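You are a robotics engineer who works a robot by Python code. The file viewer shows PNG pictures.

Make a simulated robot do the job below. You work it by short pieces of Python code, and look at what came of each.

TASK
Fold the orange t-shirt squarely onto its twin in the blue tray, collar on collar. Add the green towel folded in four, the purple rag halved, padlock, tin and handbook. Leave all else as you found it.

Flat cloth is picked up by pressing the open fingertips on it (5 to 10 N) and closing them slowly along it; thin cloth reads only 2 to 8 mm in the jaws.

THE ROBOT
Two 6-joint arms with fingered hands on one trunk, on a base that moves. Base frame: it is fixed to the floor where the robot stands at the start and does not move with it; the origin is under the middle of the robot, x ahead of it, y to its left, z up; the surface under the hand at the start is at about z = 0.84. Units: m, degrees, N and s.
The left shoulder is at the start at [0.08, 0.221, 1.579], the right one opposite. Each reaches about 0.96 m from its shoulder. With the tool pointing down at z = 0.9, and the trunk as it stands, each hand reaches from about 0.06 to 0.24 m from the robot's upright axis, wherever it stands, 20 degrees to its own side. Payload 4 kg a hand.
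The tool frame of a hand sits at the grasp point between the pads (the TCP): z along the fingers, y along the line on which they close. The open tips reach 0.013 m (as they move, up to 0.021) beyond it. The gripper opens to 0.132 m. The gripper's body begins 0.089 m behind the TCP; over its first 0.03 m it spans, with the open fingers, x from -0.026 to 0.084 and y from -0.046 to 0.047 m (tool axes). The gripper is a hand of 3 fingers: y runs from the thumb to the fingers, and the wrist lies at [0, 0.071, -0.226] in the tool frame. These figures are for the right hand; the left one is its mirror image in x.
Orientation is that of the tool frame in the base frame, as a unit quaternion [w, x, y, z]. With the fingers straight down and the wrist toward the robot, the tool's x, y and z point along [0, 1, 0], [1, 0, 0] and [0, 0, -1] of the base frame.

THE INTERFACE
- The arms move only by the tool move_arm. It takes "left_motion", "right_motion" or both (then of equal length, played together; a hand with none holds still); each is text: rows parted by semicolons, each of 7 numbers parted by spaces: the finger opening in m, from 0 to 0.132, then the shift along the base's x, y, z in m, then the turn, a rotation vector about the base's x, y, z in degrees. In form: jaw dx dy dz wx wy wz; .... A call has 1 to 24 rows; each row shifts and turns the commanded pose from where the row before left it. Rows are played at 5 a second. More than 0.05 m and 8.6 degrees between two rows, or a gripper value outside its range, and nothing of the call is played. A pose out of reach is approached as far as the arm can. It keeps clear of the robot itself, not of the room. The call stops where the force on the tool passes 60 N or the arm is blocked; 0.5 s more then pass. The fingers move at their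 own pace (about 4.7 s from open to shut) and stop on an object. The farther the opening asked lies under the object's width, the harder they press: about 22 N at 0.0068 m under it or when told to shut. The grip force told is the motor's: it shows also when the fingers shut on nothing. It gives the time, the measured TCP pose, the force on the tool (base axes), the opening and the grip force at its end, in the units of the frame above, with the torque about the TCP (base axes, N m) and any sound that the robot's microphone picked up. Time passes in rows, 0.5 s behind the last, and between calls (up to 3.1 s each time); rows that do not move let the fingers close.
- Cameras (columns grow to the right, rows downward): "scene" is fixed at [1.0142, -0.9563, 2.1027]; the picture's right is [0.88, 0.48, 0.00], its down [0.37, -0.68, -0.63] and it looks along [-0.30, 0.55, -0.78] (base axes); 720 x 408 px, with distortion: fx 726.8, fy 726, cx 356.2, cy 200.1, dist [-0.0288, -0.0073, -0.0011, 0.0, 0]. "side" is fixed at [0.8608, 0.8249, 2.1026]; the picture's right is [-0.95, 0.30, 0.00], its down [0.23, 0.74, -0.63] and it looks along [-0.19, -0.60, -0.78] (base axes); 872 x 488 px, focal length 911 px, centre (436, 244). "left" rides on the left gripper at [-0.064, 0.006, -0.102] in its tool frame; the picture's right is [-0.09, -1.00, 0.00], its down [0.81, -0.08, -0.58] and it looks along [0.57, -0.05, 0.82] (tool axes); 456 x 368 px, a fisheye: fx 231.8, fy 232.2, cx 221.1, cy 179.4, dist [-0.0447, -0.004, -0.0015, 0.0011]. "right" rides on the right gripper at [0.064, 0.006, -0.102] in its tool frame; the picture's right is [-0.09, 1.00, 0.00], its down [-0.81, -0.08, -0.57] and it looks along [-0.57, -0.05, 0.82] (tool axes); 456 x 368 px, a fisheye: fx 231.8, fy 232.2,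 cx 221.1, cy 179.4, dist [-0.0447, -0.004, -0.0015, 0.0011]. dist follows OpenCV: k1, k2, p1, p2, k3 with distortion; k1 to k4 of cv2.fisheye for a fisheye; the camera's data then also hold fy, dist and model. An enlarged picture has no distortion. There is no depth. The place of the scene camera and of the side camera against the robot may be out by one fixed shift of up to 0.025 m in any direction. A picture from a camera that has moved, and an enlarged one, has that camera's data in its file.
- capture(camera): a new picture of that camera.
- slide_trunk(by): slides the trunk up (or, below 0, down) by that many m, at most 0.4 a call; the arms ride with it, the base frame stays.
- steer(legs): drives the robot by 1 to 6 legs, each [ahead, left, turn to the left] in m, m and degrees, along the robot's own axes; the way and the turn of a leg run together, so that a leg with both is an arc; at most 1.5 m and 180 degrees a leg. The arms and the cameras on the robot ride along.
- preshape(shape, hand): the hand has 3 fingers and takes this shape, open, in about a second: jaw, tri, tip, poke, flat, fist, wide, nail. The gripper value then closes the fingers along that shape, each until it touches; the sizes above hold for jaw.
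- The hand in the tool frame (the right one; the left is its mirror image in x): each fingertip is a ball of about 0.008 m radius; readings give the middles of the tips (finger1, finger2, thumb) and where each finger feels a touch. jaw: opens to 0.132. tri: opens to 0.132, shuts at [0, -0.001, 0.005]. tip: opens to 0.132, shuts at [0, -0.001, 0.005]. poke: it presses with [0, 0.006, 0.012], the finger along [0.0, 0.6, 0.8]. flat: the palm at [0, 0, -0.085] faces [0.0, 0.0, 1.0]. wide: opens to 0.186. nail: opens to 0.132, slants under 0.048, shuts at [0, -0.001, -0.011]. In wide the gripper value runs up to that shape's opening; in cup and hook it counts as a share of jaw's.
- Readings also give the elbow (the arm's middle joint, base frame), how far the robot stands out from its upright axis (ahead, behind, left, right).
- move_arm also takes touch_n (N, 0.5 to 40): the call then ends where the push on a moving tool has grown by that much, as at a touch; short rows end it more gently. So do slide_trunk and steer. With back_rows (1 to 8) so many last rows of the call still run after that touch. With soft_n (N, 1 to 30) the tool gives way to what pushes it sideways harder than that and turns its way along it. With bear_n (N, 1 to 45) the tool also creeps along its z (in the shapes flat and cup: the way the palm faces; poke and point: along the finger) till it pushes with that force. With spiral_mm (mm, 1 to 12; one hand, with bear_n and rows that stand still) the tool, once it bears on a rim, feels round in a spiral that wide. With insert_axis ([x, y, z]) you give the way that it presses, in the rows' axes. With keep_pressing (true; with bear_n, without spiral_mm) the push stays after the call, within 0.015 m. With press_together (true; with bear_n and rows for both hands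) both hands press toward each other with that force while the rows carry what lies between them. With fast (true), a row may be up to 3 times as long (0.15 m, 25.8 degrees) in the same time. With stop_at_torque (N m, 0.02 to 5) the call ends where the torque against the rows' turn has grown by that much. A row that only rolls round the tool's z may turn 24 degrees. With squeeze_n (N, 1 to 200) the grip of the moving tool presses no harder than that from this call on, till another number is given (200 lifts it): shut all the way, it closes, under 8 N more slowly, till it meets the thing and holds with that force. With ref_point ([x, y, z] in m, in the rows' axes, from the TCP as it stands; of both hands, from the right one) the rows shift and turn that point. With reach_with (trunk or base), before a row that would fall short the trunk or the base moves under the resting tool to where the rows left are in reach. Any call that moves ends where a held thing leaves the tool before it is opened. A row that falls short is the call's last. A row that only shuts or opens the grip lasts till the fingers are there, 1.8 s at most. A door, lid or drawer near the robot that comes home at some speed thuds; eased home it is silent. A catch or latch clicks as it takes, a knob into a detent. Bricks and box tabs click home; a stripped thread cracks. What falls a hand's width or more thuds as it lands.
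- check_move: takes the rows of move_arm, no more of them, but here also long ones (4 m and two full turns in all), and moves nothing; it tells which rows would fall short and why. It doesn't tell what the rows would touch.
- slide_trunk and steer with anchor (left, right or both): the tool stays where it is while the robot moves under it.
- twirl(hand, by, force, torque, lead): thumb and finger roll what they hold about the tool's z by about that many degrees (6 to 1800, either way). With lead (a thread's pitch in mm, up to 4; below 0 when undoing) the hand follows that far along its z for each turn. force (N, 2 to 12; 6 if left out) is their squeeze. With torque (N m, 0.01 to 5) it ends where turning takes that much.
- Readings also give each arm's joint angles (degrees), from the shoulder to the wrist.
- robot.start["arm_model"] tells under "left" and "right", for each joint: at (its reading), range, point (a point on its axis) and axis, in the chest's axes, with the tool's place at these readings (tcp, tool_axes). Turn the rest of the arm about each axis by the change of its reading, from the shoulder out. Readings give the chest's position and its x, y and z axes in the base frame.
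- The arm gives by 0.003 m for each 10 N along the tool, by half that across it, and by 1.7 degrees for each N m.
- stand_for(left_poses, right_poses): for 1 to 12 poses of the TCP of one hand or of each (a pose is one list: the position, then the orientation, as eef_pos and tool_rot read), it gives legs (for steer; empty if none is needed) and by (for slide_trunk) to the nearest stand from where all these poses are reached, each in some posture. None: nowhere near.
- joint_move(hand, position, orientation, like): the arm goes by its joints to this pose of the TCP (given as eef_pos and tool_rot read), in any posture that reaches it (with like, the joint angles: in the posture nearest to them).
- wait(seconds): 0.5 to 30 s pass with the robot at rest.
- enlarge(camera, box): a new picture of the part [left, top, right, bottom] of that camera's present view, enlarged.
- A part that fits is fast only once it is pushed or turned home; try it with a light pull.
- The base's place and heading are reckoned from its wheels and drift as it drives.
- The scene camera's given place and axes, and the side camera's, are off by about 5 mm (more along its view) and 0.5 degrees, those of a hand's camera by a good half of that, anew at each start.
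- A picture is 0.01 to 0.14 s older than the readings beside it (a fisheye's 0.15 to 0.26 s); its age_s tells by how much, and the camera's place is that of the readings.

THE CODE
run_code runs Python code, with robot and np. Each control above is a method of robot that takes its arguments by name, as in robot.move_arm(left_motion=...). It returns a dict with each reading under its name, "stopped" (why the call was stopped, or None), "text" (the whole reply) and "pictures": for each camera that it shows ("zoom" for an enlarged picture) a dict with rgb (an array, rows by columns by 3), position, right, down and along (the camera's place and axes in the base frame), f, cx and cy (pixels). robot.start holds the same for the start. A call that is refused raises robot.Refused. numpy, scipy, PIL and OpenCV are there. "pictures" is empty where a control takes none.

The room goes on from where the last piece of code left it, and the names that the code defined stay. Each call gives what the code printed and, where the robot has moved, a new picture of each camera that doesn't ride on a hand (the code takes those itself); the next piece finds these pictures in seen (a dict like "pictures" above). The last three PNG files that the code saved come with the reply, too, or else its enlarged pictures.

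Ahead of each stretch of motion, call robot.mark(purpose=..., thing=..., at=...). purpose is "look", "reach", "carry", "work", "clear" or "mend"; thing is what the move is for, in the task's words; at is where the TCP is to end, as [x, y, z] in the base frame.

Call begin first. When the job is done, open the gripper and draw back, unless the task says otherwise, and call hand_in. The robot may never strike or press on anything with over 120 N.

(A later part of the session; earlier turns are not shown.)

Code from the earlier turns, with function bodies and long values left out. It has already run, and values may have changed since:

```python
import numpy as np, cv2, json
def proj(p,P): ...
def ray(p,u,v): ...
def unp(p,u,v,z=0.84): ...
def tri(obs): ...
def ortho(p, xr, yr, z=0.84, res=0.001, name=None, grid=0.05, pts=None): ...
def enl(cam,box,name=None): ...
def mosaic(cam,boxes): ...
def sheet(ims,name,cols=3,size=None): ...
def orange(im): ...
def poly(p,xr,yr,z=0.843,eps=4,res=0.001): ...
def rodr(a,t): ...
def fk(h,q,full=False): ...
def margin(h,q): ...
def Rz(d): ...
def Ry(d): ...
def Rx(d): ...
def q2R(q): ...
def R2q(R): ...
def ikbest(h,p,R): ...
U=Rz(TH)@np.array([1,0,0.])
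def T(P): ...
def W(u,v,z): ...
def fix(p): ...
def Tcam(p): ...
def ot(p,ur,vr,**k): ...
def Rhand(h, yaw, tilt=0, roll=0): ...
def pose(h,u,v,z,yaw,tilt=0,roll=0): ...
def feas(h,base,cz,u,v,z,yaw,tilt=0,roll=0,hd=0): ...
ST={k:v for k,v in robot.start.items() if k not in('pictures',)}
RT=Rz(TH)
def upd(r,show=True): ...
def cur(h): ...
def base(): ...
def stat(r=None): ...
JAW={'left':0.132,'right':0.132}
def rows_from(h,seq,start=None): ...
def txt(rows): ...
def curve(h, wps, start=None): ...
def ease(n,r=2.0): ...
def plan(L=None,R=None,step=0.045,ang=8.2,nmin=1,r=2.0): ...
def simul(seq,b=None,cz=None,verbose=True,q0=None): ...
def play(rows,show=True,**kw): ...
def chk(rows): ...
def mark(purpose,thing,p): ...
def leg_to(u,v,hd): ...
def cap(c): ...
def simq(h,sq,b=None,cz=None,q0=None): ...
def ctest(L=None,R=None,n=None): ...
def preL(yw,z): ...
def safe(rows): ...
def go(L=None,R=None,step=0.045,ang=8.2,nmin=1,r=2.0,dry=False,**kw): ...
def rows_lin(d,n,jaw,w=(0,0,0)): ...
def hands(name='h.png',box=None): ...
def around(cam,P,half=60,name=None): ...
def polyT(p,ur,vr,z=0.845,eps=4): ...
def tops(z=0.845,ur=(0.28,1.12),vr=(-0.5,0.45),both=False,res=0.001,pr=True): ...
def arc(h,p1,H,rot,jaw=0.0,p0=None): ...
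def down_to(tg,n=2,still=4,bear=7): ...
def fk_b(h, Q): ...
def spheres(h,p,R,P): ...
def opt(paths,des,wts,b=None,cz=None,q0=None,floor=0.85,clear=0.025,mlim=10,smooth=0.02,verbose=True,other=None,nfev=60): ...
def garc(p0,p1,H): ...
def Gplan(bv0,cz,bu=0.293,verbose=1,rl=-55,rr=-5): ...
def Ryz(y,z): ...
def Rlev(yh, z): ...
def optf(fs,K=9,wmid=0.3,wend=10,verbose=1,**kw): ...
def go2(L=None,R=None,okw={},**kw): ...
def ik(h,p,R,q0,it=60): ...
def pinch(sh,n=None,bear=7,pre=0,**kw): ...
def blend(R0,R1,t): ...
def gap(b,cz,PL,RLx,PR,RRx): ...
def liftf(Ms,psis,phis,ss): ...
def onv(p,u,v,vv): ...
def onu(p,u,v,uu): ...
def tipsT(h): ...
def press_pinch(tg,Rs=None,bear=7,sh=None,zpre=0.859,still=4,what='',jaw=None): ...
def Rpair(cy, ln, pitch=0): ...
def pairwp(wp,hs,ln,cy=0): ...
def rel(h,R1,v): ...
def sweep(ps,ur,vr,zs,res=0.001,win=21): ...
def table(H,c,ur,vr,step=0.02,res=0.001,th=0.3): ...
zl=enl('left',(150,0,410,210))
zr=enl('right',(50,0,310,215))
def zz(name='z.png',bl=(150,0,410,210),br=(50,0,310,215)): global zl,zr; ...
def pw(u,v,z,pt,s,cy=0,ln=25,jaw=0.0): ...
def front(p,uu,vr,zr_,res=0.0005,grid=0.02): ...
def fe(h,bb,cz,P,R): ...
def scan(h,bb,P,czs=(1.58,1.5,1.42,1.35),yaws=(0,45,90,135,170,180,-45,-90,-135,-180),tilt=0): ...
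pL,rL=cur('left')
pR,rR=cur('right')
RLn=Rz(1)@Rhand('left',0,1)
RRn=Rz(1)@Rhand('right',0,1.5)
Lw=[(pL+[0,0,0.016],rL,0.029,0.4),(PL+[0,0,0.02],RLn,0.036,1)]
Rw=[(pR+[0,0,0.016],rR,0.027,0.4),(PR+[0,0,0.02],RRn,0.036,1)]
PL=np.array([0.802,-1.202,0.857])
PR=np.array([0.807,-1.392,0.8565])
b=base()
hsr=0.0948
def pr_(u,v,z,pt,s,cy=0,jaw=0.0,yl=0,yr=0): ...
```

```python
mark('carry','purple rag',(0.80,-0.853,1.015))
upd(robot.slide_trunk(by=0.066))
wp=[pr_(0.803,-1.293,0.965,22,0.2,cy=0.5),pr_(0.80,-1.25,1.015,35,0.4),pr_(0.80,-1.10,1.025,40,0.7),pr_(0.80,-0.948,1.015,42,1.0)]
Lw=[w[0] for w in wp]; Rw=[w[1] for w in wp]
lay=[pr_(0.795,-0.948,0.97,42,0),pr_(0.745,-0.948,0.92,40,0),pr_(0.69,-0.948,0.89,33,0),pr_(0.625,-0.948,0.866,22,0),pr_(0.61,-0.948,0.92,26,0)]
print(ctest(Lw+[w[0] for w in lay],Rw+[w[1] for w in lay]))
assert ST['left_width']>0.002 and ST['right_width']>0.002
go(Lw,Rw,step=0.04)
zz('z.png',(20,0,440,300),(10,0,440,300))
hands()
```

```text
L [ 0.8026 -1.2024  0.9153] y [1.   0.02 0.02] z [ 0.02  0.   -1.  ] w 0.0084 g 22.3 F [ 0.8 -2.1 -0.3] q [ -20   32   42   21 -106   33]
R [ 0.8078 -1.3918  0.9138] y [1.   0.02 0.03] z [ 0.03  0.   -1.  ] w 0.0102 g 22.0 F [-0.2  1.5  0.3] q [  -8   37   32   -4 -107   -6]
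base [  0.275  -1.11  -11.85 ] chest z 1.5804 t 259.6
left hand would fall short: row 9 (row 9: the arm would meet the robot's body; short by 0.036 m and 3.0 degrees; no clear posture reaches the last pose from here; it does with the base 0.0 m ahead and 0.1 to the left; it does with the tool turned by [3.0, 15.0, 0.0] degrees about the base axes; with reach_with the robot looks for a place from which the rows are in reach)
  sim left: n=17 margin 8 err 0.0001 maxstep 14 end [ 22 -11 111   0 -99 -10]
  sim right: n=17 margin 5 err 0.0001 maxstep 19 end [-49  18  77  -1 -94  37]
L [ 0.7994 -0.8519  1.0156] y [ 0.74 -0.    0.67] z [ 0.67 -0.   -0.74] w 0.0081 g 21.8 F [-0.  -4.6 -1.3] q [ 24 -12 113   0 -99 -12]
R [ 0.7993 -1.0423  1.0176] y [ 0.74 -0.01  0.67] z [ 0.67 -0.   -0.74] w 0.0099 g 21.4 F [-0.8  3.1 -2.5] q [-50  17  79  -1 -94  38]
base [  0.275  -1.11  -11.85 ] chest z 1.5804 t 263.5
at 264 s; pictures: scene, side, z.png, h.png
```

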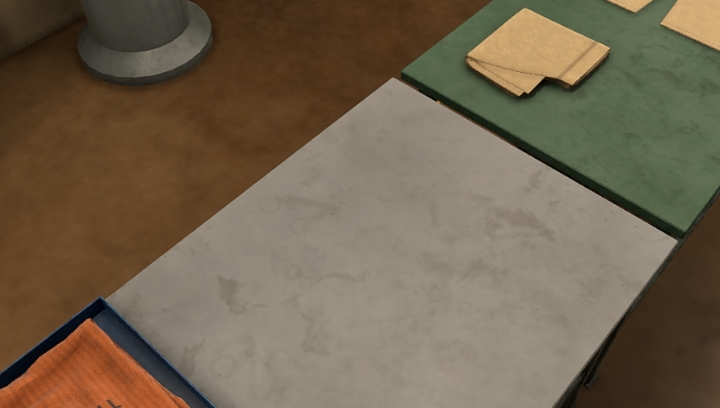

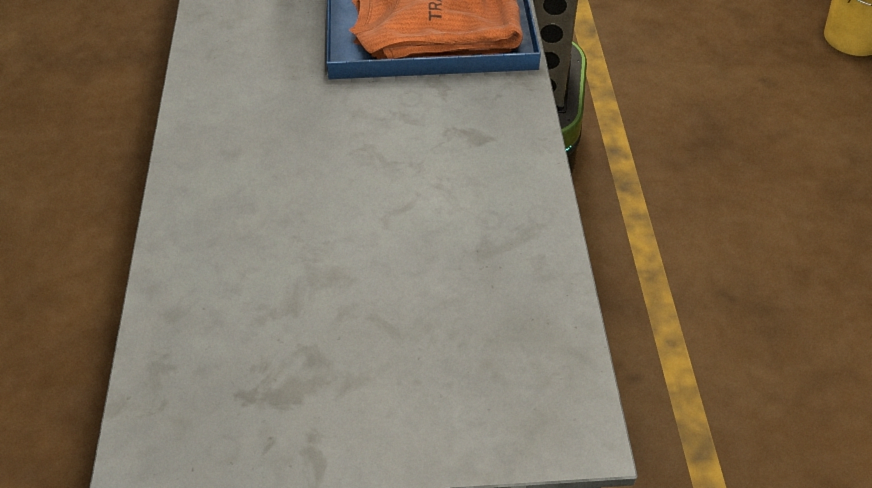

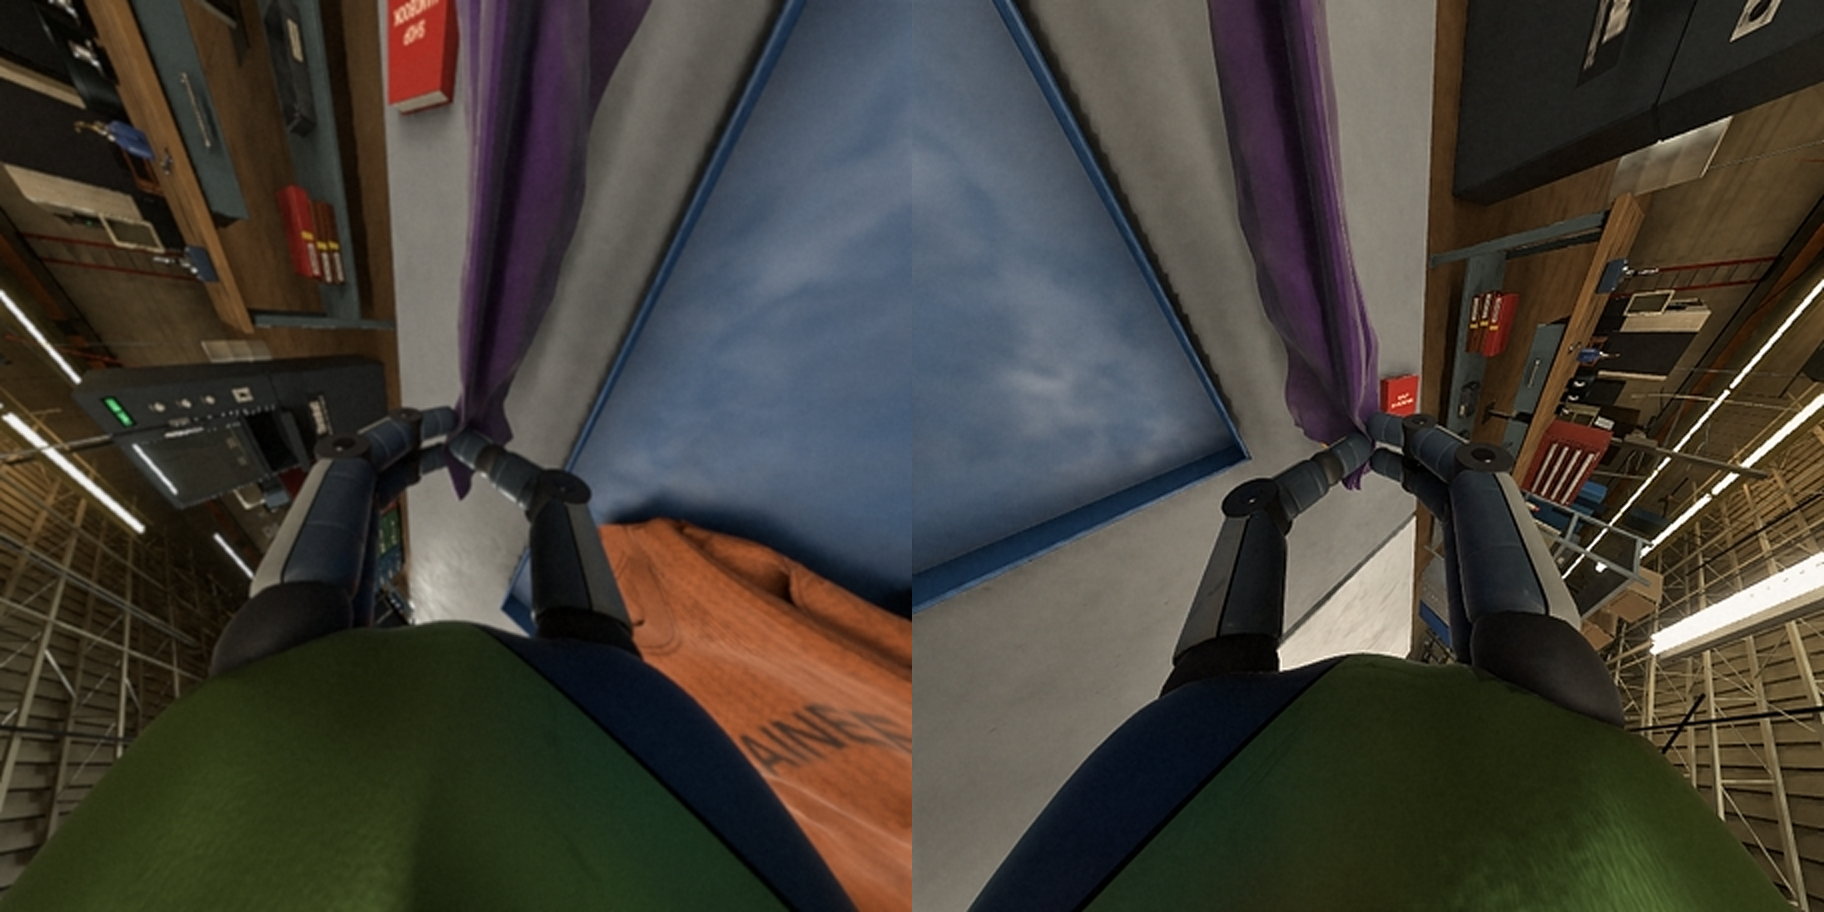

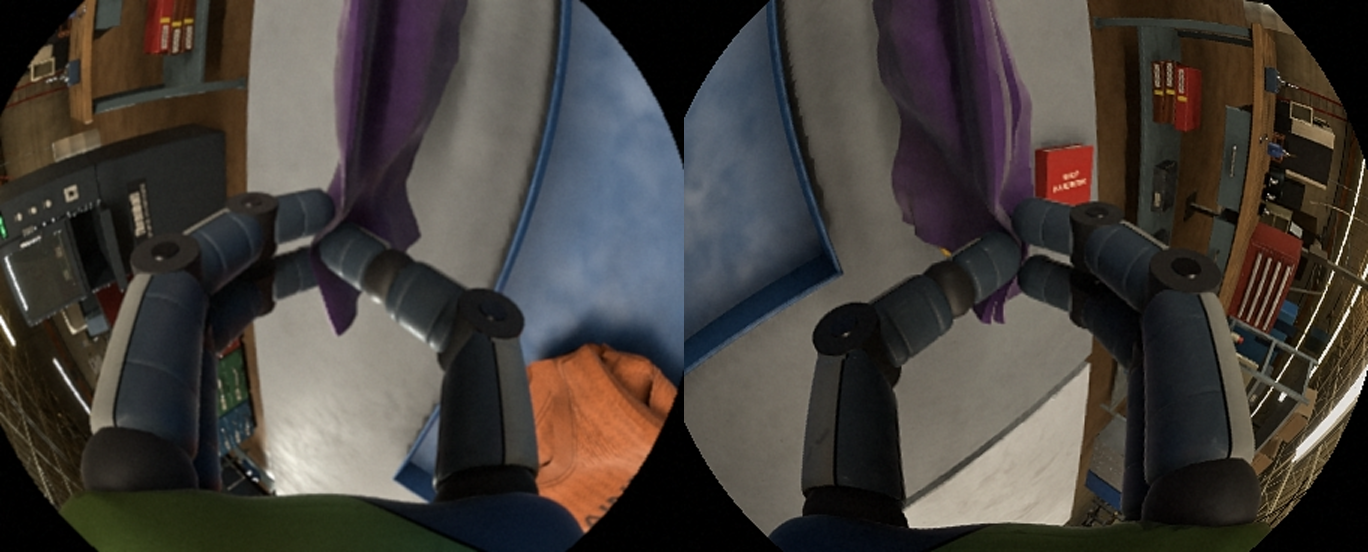

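```python
pl=cap('left'); pr=cap('right')
a=ot(zl,(0.52,0.90),(-1.0,-0.70),z=0.865,res=0.0005,name='a.png',grid=0.02)
b_=ot(zr,(0.52,0.90),(-1.20,-0.90),z=0.888,res=0.0005,name='b.png',grid=0.02)
hsr=0.093
lay=[pr_(0.795,-0.948,0.97,42,0),pr_(0.745,-0.948,0.92,40,0),pr_(0.69,-0.948,0.89,33,0),pr_(0.63,-0.948,0.866,22,0)]
for tail in ([(0.615,0.87,20),(0.615,0.90,20)],[(0.61,0.87,16),(0.612,0.90,18)],[(0.62,0.87,20),(0.625,0.91,22)],[(0.60,0.866,14),(0.60,0.89,16)]):
    t=lay+[pr_(u,-0.948,z,pt,0) for u,z,pt in tail]
    print(tail,ctest([w[0] for w in t],[w[1] for w in t])[:160])
```

```text
[(0.615, 0.87, 20), (0.615, 0.9, 20)] every row is in reach
[(0.61, 0.87, 16), (0.612, 0.9, 18)] every row is in reach
[(0.62, 0.87, 20), (0.625, 0.91, 22)] every row is in reach
[(0.6, 0.866, 14), (0.6, 0.89, 16)] every row is in reach
at 264 s; pictures: scene, side, a.png, b.png
```

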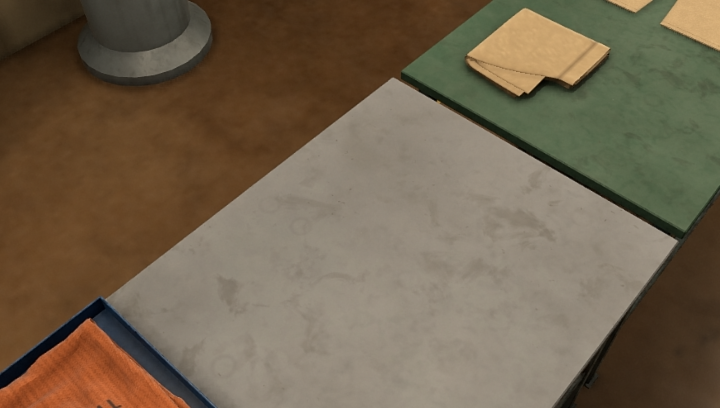

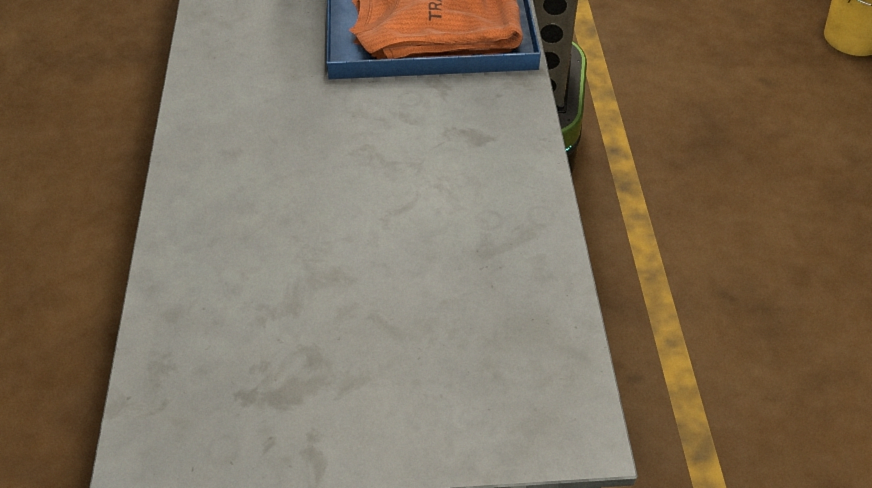

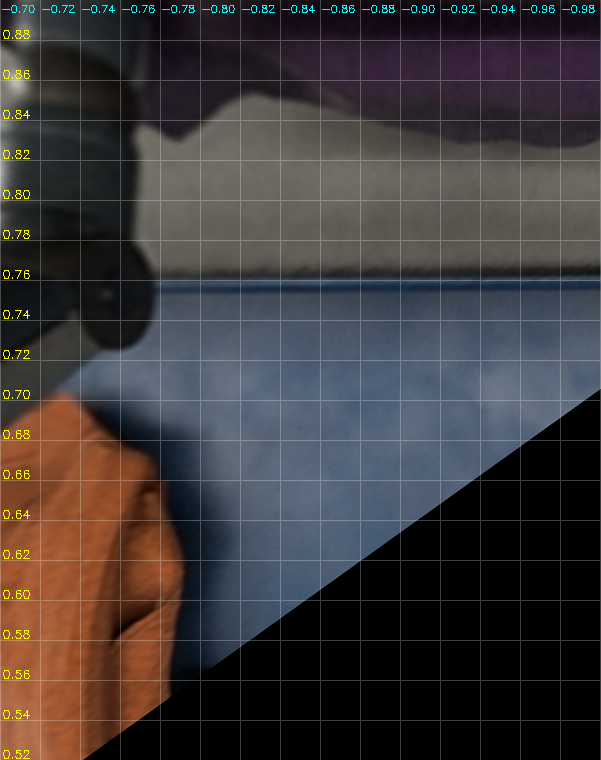

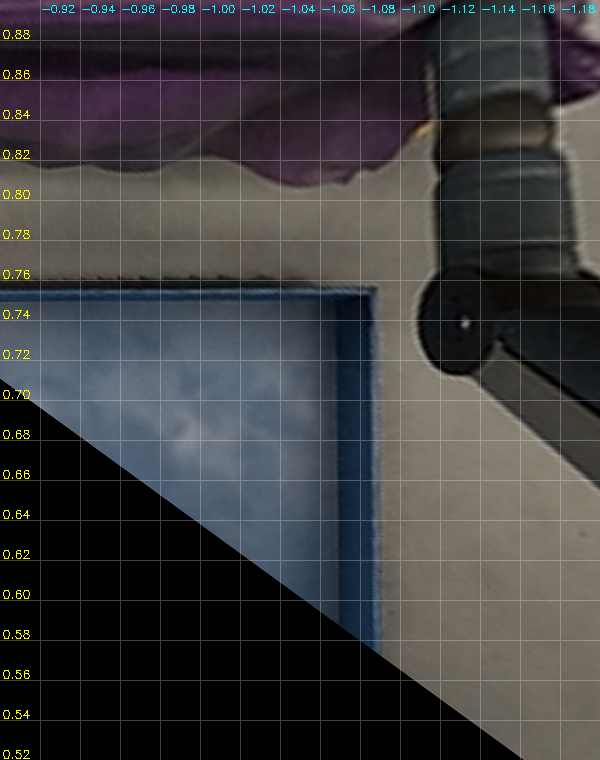

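```python
V=-0.939
wp=[pr_(0.79,-0.943,0.968,42,0.2),pr_(0.745,V,0.922,40,0.47),pr_(0.69,V,0.892,32,0.73),pr_(0.626,V,0.866,20,1.0)]
Lw=[w[0] for w in wp]; Rw=[w[1] for w in wp]
mark('carry','purple rag',(0.626,V+hsr,0.866))
go(Lw,Rw,step=0.022)
zz('z.png',(20,0,440,300),(10,0,440,300))
a=ot(zl,(0.54,0.80),(-1.0,-0.76),z=0.85,res=0.0004,name='a.png',grid=0.02)
b_=ot(zr,(0.54,0.80),(-1.12,-0.88),z=0.85,res=0.0004,name='b.png',grid=0.02)
```

```text
Traceback (most recent call last):
  File "code11", line 47, in plan
    fs={h:(f if callable(f) else curve(h,f)) for h,f in(('left',L),('right',R)) if f is not None}
                                 ~~~~~^^^^^
  File "code11", line 33, in curve
    p0,R0_=start if start is not None else cur(h)
                                           ~~~^^^
  File "code11", line 11, in cur
    def cur(h): return T(np.array(ST[h+'_eef_pos'])), RT.T@q2R(ST[h+'_tool_rot'])
                       ~^^^^^^^^^^^^^^^^^^^^^^^^^^^^
  File "code8", line 4, in T
    def T(P): P=np.asarray(P,float); return np.stack([P@U,P@V,P[...,2]],-1)
                                                          ~^~
ValueError: matmul: Input operand 1 does not have enough dimensions (has 0, gufunc core with signature (n?,k),(k,m?)->(n?,m?) requires 1)
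at 264 s; pictures: none, as the robot has not moved
```

```python
V=RT[:,1].copy(); print(U,V,RT[:,0],cur('left')[0])
assert np.allclose(U,RT[:,0]) and abs(cur('left')[0][1]+0.852)<0.002
vc=-0.939
wp=[pr_(0.79,-0.943,0.968,42,0.2),pr_(0.745,vc,0.922,40,0.47),pr_(0.69,vc,0.892,32,0.73),pr_(0.626,vc,0.866,20,1.0)]
Lw=[w[0] for w in wp]; Rw=[w[1] for w in wp]
mark('carry','purple rag',(0.626,vc+hsr,0.866))
go(Lw,Rw,step=0.022)
zz('z.png',(20,0,440,300),(10,0,440,300))
a=ot(zl,(0.54,0.80),(-1.0,-0.76),z=0.85,res=0.0004,name='a.png',grid=0.02)
b_=ot(zr,(0.54,0.80),(-1.12,-0.88),z=0.85,res=0.0004,name='b.png',grid=0.02)
```

```text
[ 0.97257327 -0.23259672  0.        ] [0.23259672 0.97257327 0.        ] [ 0.97257327 -0.23259672 -0.        ] [ 0.79938107 -0.8519323   1.0156    ]
  sim left: n=14 margin 17 err 0.0001 maxstep 3 end [ 28 -20  97  -6 -96 -16]
  sim right: n=14 margin 22 err 0.0000 maxstep 3 end [-57  12  64  14 -90  43]
L [ 0.6268 -0.8464  0.8663] y [0.94 0.   0.34] z [ 0.34  0.   -0.94] w 0.0077 g 22.2 F [ 0.3 -1.1 -0.5] q [ 30 -22  98  -6 -96 -17]
R [ 0.6272 -1.0321  0.8648] y [0.94 0.01 0.34] z [ 0.34  0.   -0.94] w 0.0093 g 21.8 F [-0.7  0.8 -1.1] q [-58  12  64  14 -90  44]
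base [  0.275  -1.11  -11.85 ] chest z 1.5805 t 267.8
at 268 s; pictures: scene, side, z.png, a.png, b.png
```

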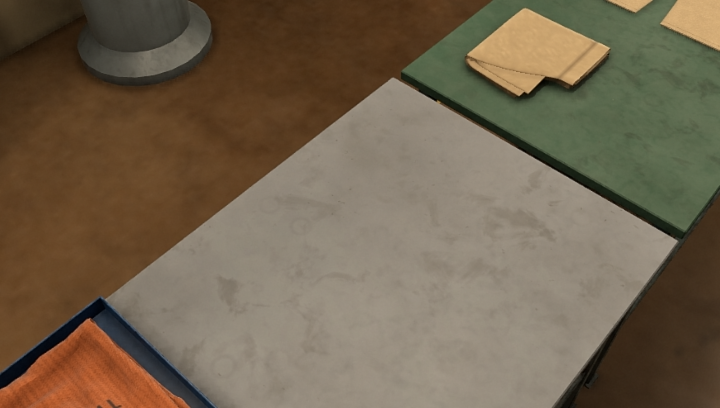

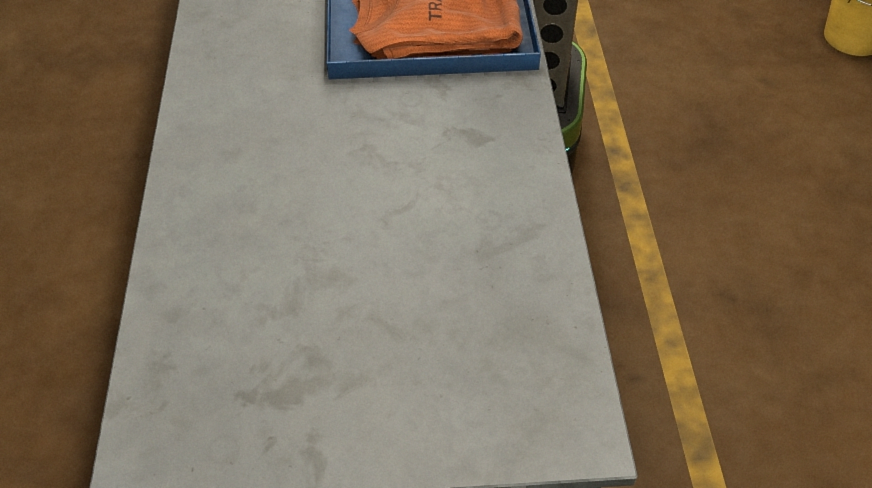

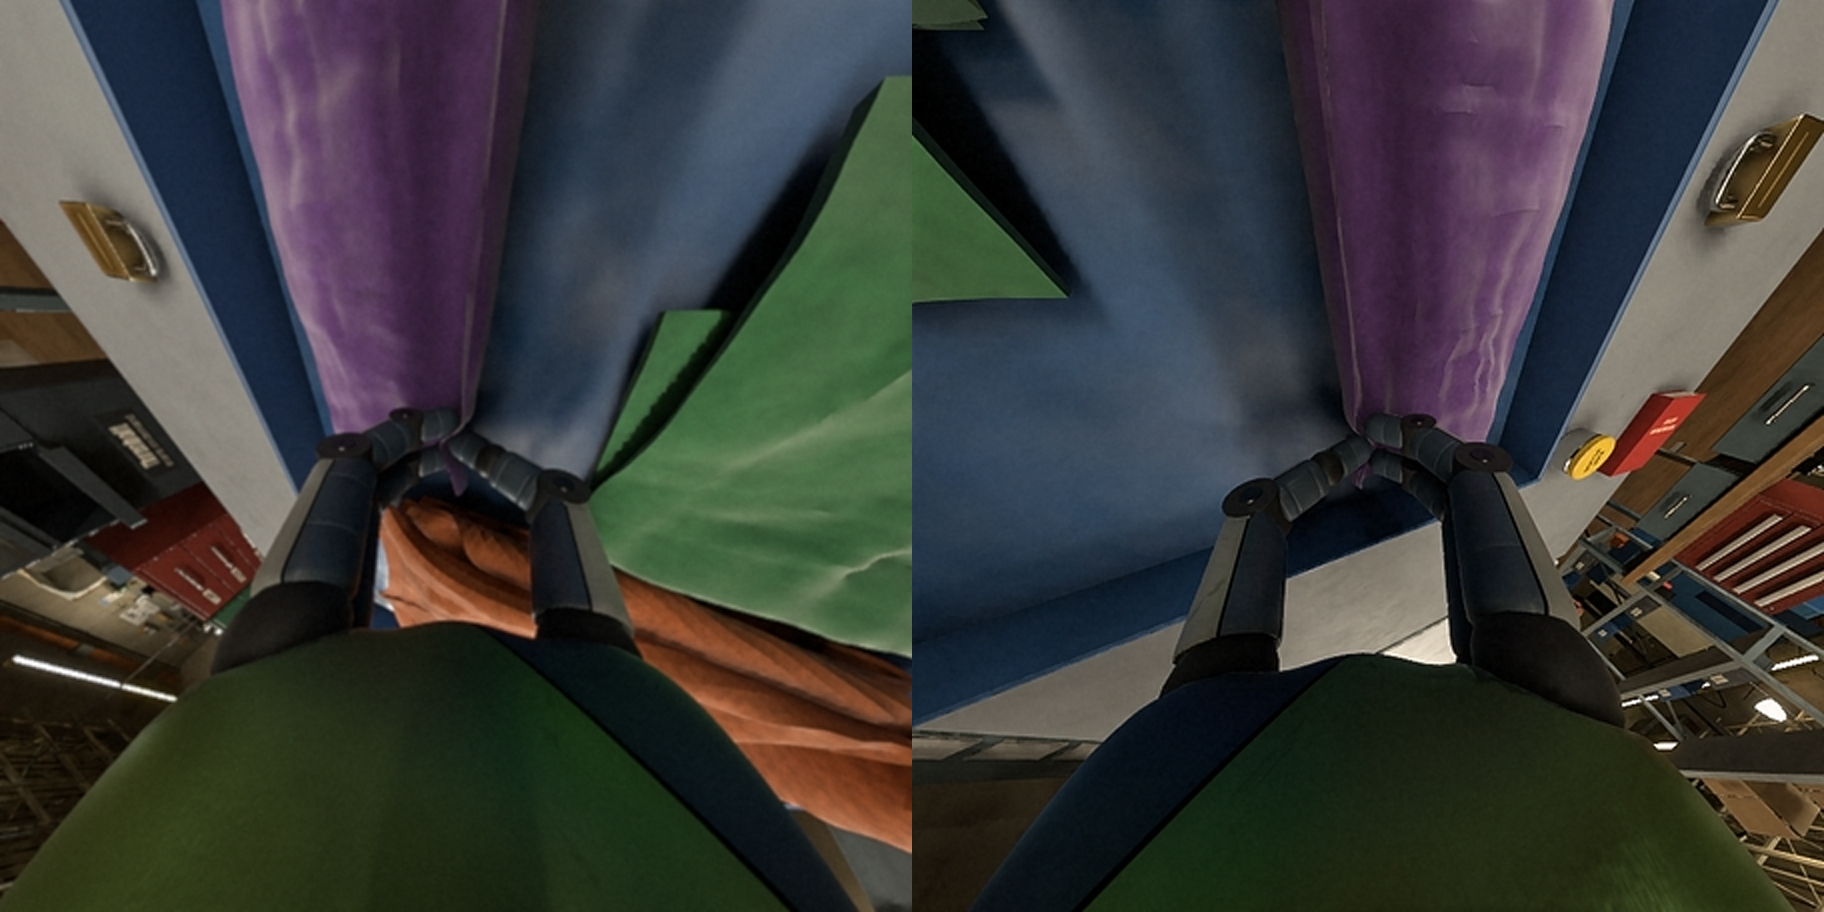

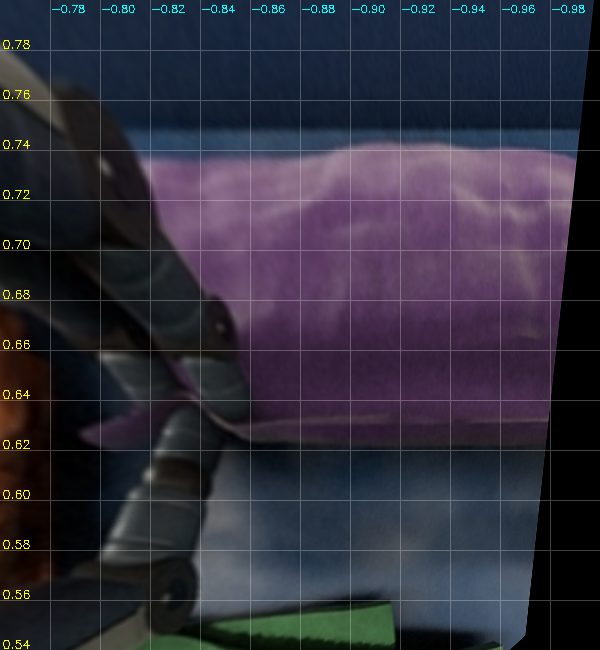

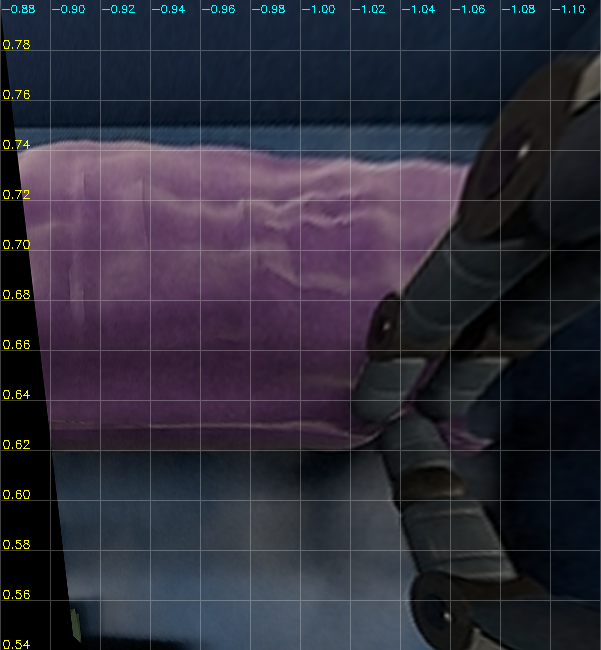

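```python
mark('clear','purple rag',(0.614,-0.846,0.91))
rows=np.vstack([rows_lin((-0.003,0,0.001),1,0.016),rows_lin((-0.008,0,0.005),3,[0.023,0.029,0.034]),rows_lin((-0.002,0,0.036),3,0.036)])
rr={'left':rows,'right':rows}
assert safe(rr)
play(rr)
zz('z.png',(20,0,440,300),(10,0,440,300))
a=ot(zl,(0.52,0.80),(-1.0,-0.76),z=0.85,res=0.0004,name='a.png',grid=0.02)
b_=ot(zr,(0.52,0.80),(-1.12,-0.88),z=0.85,res=0.0004,name='b.png',grid=0.02)
```

```text
L [ 0.6138 -0.8458  0.9082] y [0.94 0.   0.34] z [ 0.34  0.   -0.94] w 0.0347 g 0.2 F [-0.1 -0.6 -1.2] q [  31  -25  108   -6 -102  -19]
R [ 0.6132 -1.033   0.9064] y [0.94 0.01 0.34] z [ 0.34  0.   -0.94] w 0.036 g 0.0 F [-0.3  0.  -0.9] q [-59   8  76  15 -98  47]
base [  0.275  -1.11  -11.85 ] chest z 1.5805 t 269.6
at 270 s; pictures: scene, side, z.png, a.png, b.png
```

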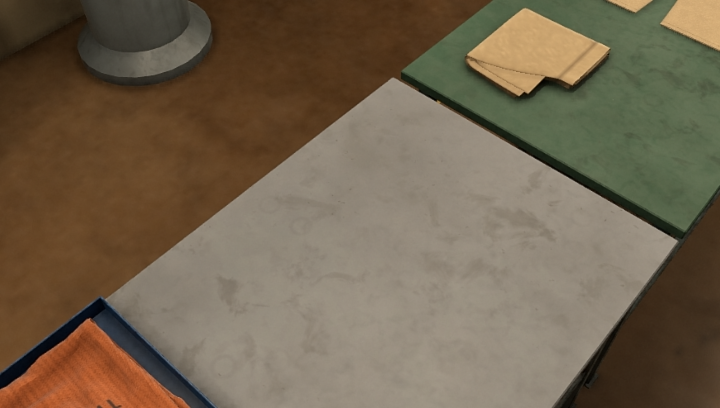

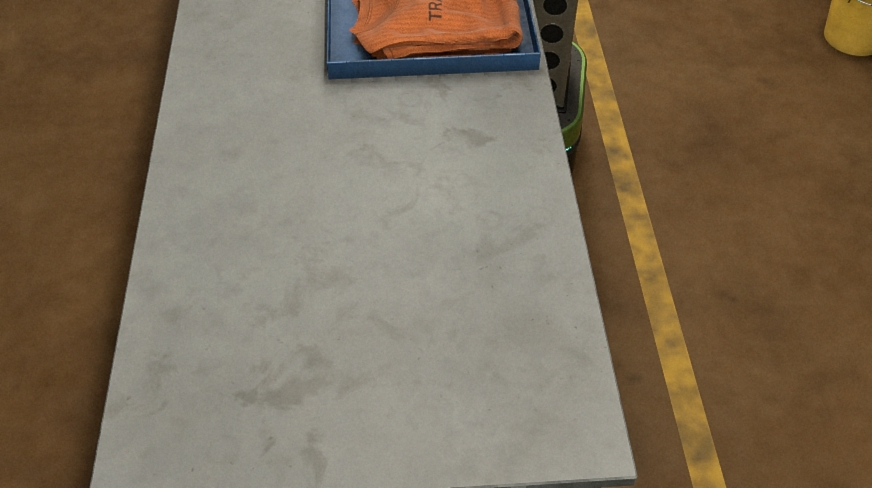

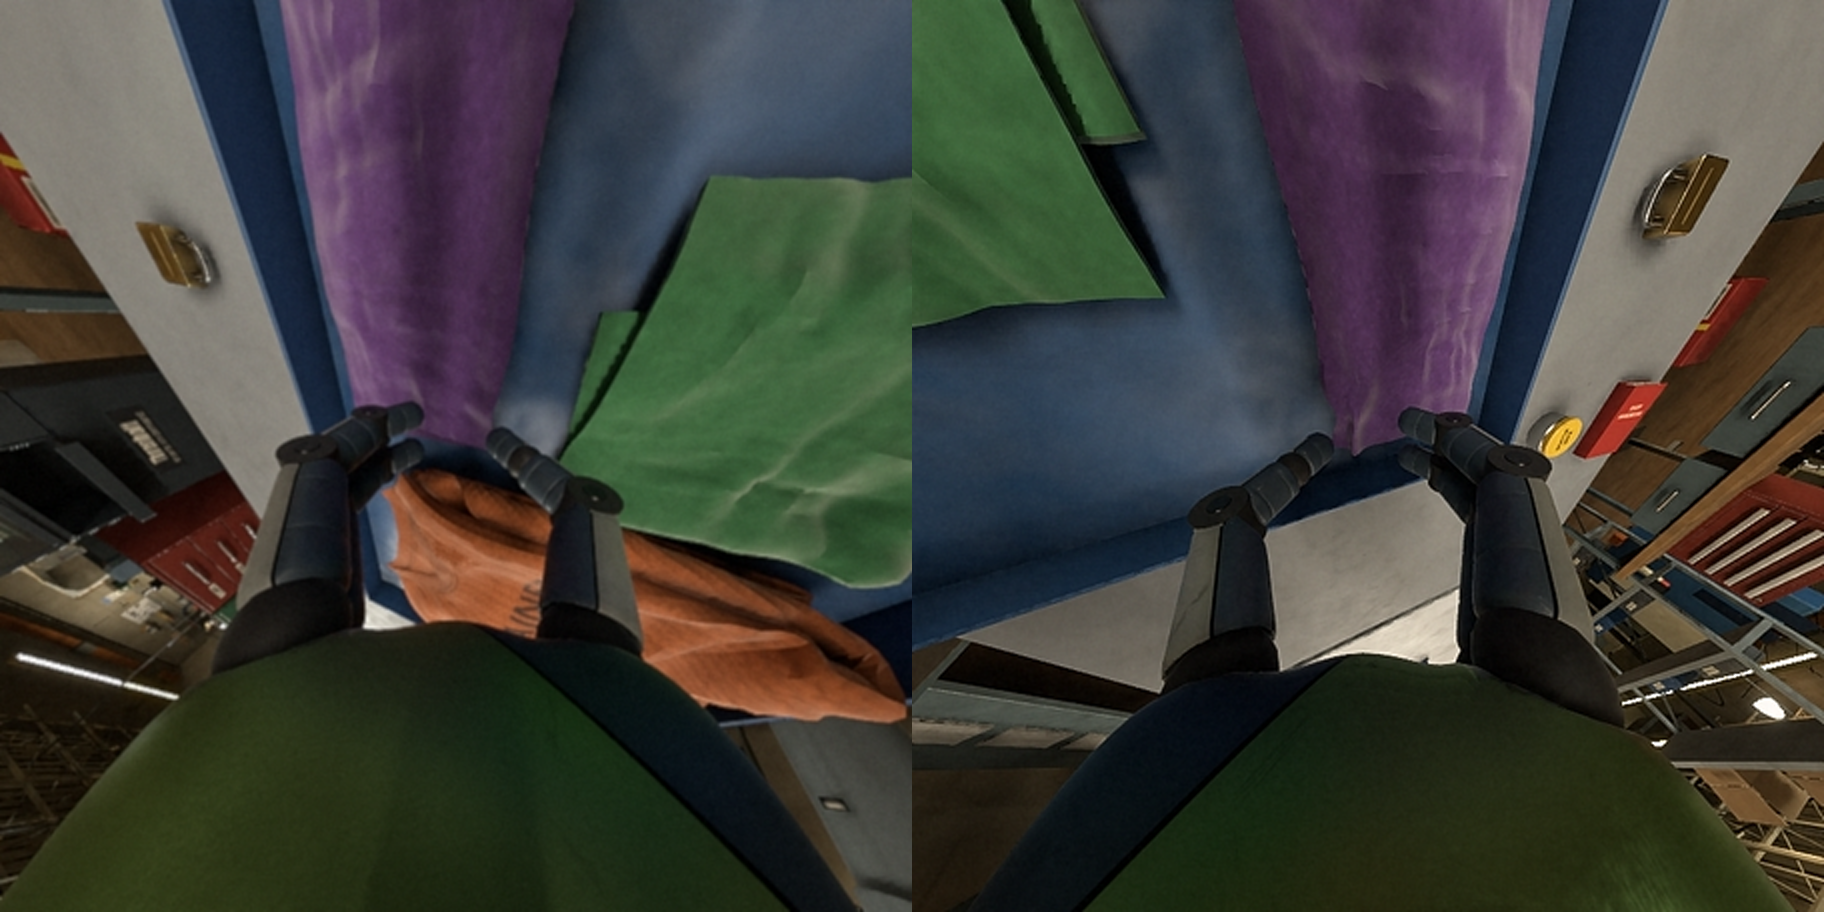

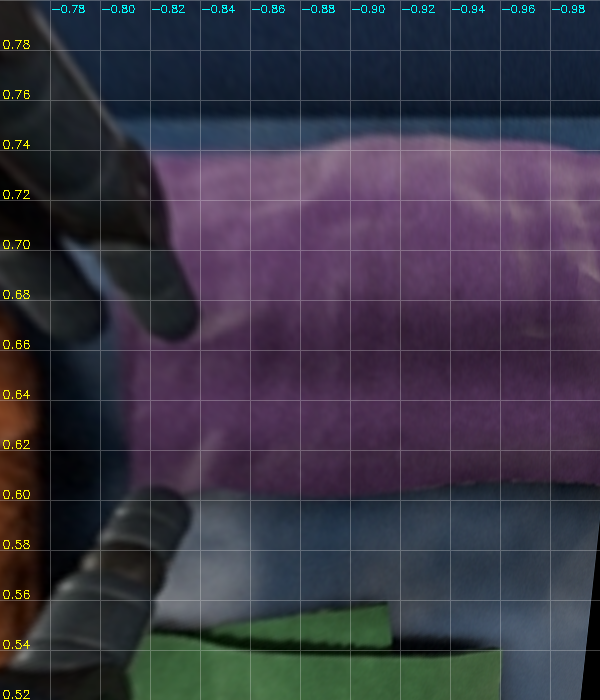

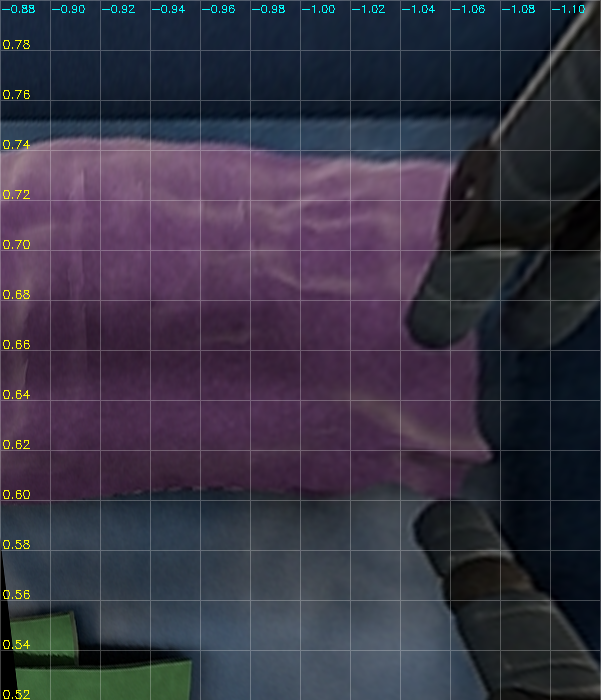

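```python
pl=cap('left'); pr=cap('right')
def at(cam,pic,P,half=22):
    c=proj(Tcam(pic),np.array(P)); x0=int(np.clip(c[0]-half,0,456-2*half)); y0=int(np.clip(c[1]-half,0,368-2*half))
    return enl(cam,(x0,y0,x0+2*half,y0+2*half))
A=at('left',pl,(0.905,-0.915,0.85)); B=at('right',pr,(0.905,-0.915,0.85))
a=ot(A,(0.84,0.98),(-0.98,-0.85),z=0.857,res=0.00025,name='a.png',grid=0.01)
b_=ot(B,(0.84,0.98),(-0.98,-0.85),z=0.857,res=0.00025,name='b.png',grid=0.01)
sheet([cv2.resize(x['rgb'],None,fx=2,fy=2,interpolation=cv2.INTER_CUBIC) for x in (A,B)],'z.png',cols=2)
```

```text
at 270 s; pictures: a.png, b.png, z.png
```

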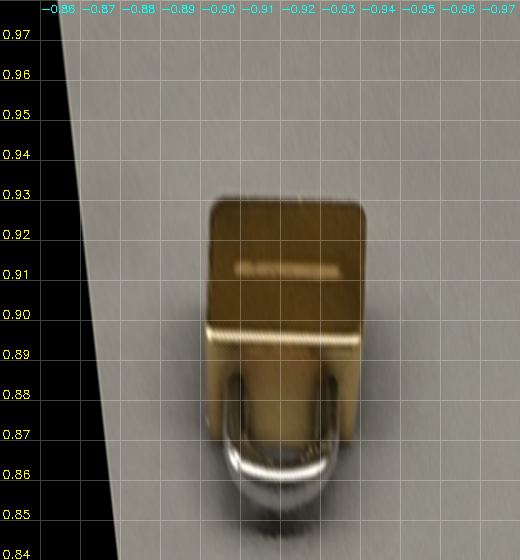

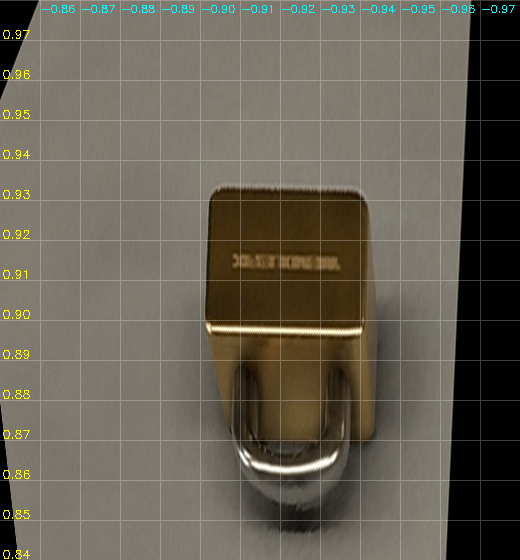

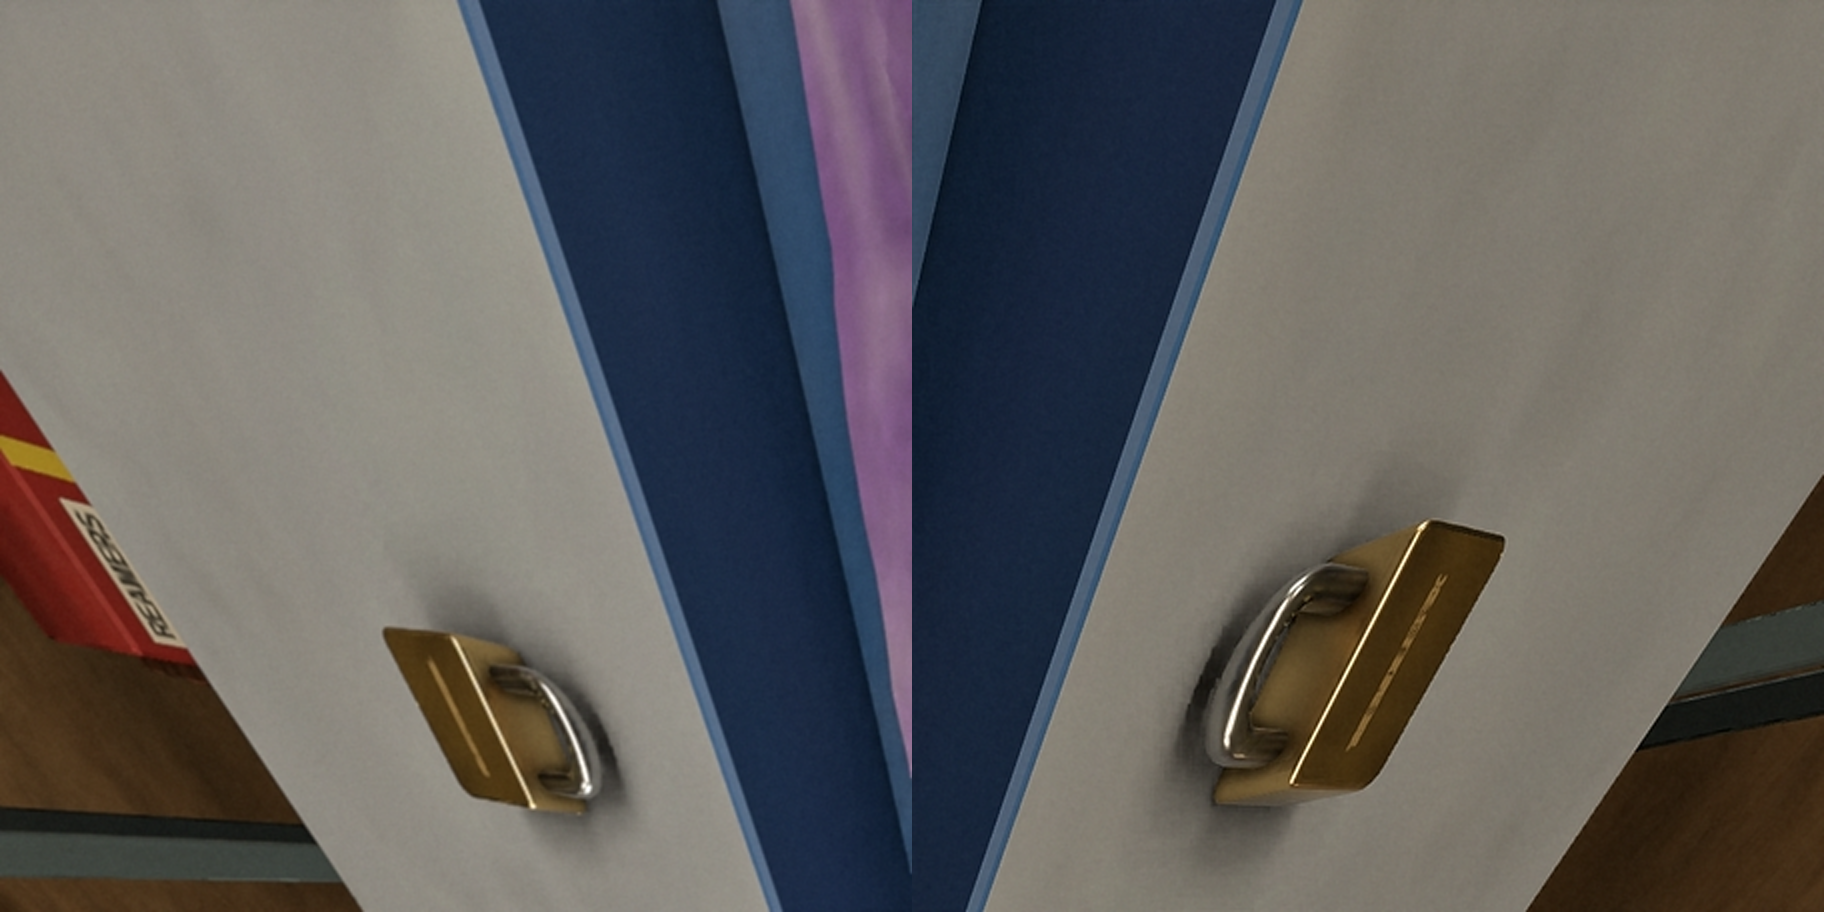

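```python
b=base()
RP=Rhand('left',88)
Lw=[((0.70,-0.865,0.945),Rhand('left',25,24),0.05,0.33),((0.85,-0.91,0.94),Rhand('left',70,10),0.06,0.72),((0.912,-0.9215,0.90),RP,0.06,1.0)]
Rw=[((0.62,-1.12,0.97),Rhand('right',0,32),0.036,0.33),((0.62,-1.40,1.07),Rhand('right',-8,48),0.036,1.0)]
fl,fr=curve('left',Lw),curve('right',Rw)
g=[gap(b,1.5805,fl(t)[0],fl(t)[1],fr(t)[0],fr(t)[1]) for t in np.linspace(0,1,11)]
print([x and x[0] for x in g]); print([x and x[2]['left'] for x in g])
go(Lw,Rw,step=0.04,dry=True)
```

```text
[0.004, 0.031, 0.069, 0.114, 0.152, 0.169, 0.191, 0.223, 0.263, 0.313, 0.365]
[(13, [29, -24, 107, -6, -102, -17]), (9, [29, -22, 108, -1, -106, -11]), (7, [28, -19, 108, 5, -108, -3]), (7, [27, -16, 107, 11, -108, 6]), (7, [25, -11, 102, 17, -108, 19]), (8, [23, -4, 95, 24, -107, 34]), (11, [21, 3, 87, 30, -104, 47]), (16, [20, 9, 79, 35, -99, 58]), (20, [19, 15, 70, 37, -95, 65]), (26, [19, 21, 58, 38, -89, 70]), (34, [18, 28, 44, 40, -81, 72])]
  sim left: n=17 margin 7 err 0.0001 maxstep 10 end [ 18  28  44  40 -81  72]
  sim right: n=17 margin 12 err 0.0001 maxstep 9 end [  2 -28 131  -3 -94 -20]
at 270 s; pictures: scene, side
```

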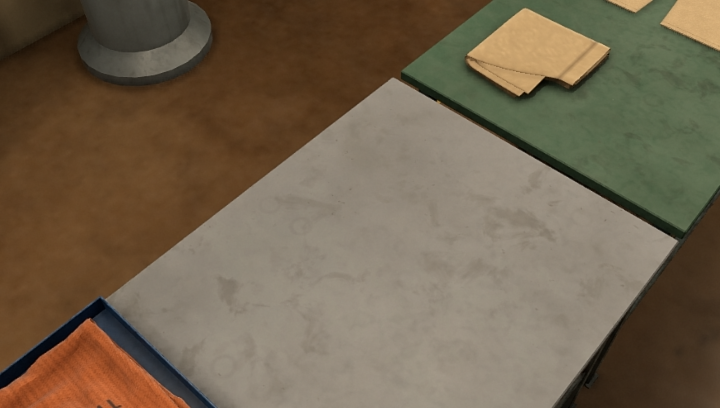

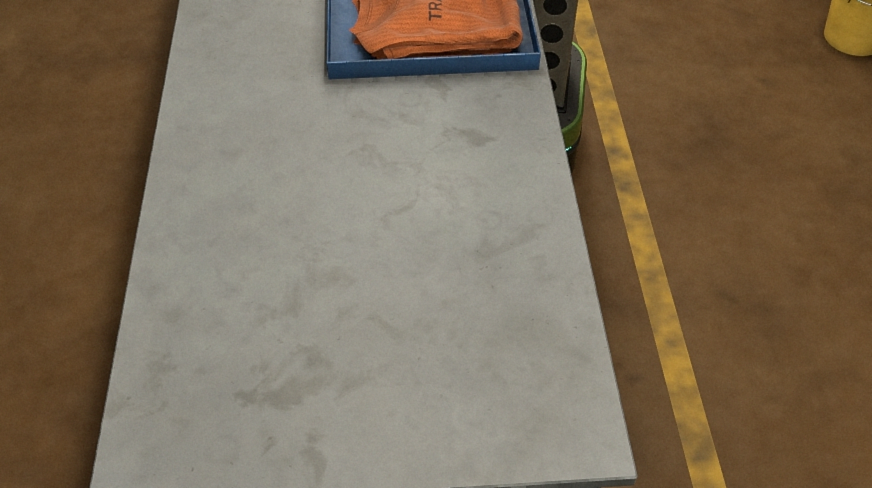

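```python
mark('reach','padlock',(0.912,-0.9215,0.857))
go(Lw,Rw,step=0.04)
pl=cap('left')
A=at('left',pl,(0.905,-0.92,0.85),half=50)
a=ot(A,(0.84,0.98),(-0.99,-0.85),z=0.857,res=0.00025,name='a.png',grid=0.01)
b_=ot(pl,(0.35,1.08),(-1.25,-0.65),z=0.858,res=0.001,name='b.png',grid=0.05)
hands()
```

```text
sim left: n=17 margin 7 err 0.0001 maxstep 10 end [ 18  28  44  40 -81  72]
  sim right: n=17 margin 12 err 0.0001 maxstep 9 end [  2 -28 131  -3 -94 -20]
L [ 0.9121 -0.9222  0.8998] y [0.04 1.   0.01] z [-0.    0.01 -1.  ] w 0.0595 g 0.0 F [-0.1 -0.4 -0.5] q [ 19  26  48  39 -83  73]
R [ 0.6209 -1.4001  1.0702] y [0.66 0.14 0.74] z [ 0.74 -0.01 -0.67] w 0.0363 g 0.1 F [-1.7  0.8 -2.5] q [  1 -29 132  -3 -93 -19]
base [  0.275  -1.11  -11.85 ] chest z 1.5804 t 273.6
at 274 s; pictures: scene, side, a.png, b.png, h.png
```

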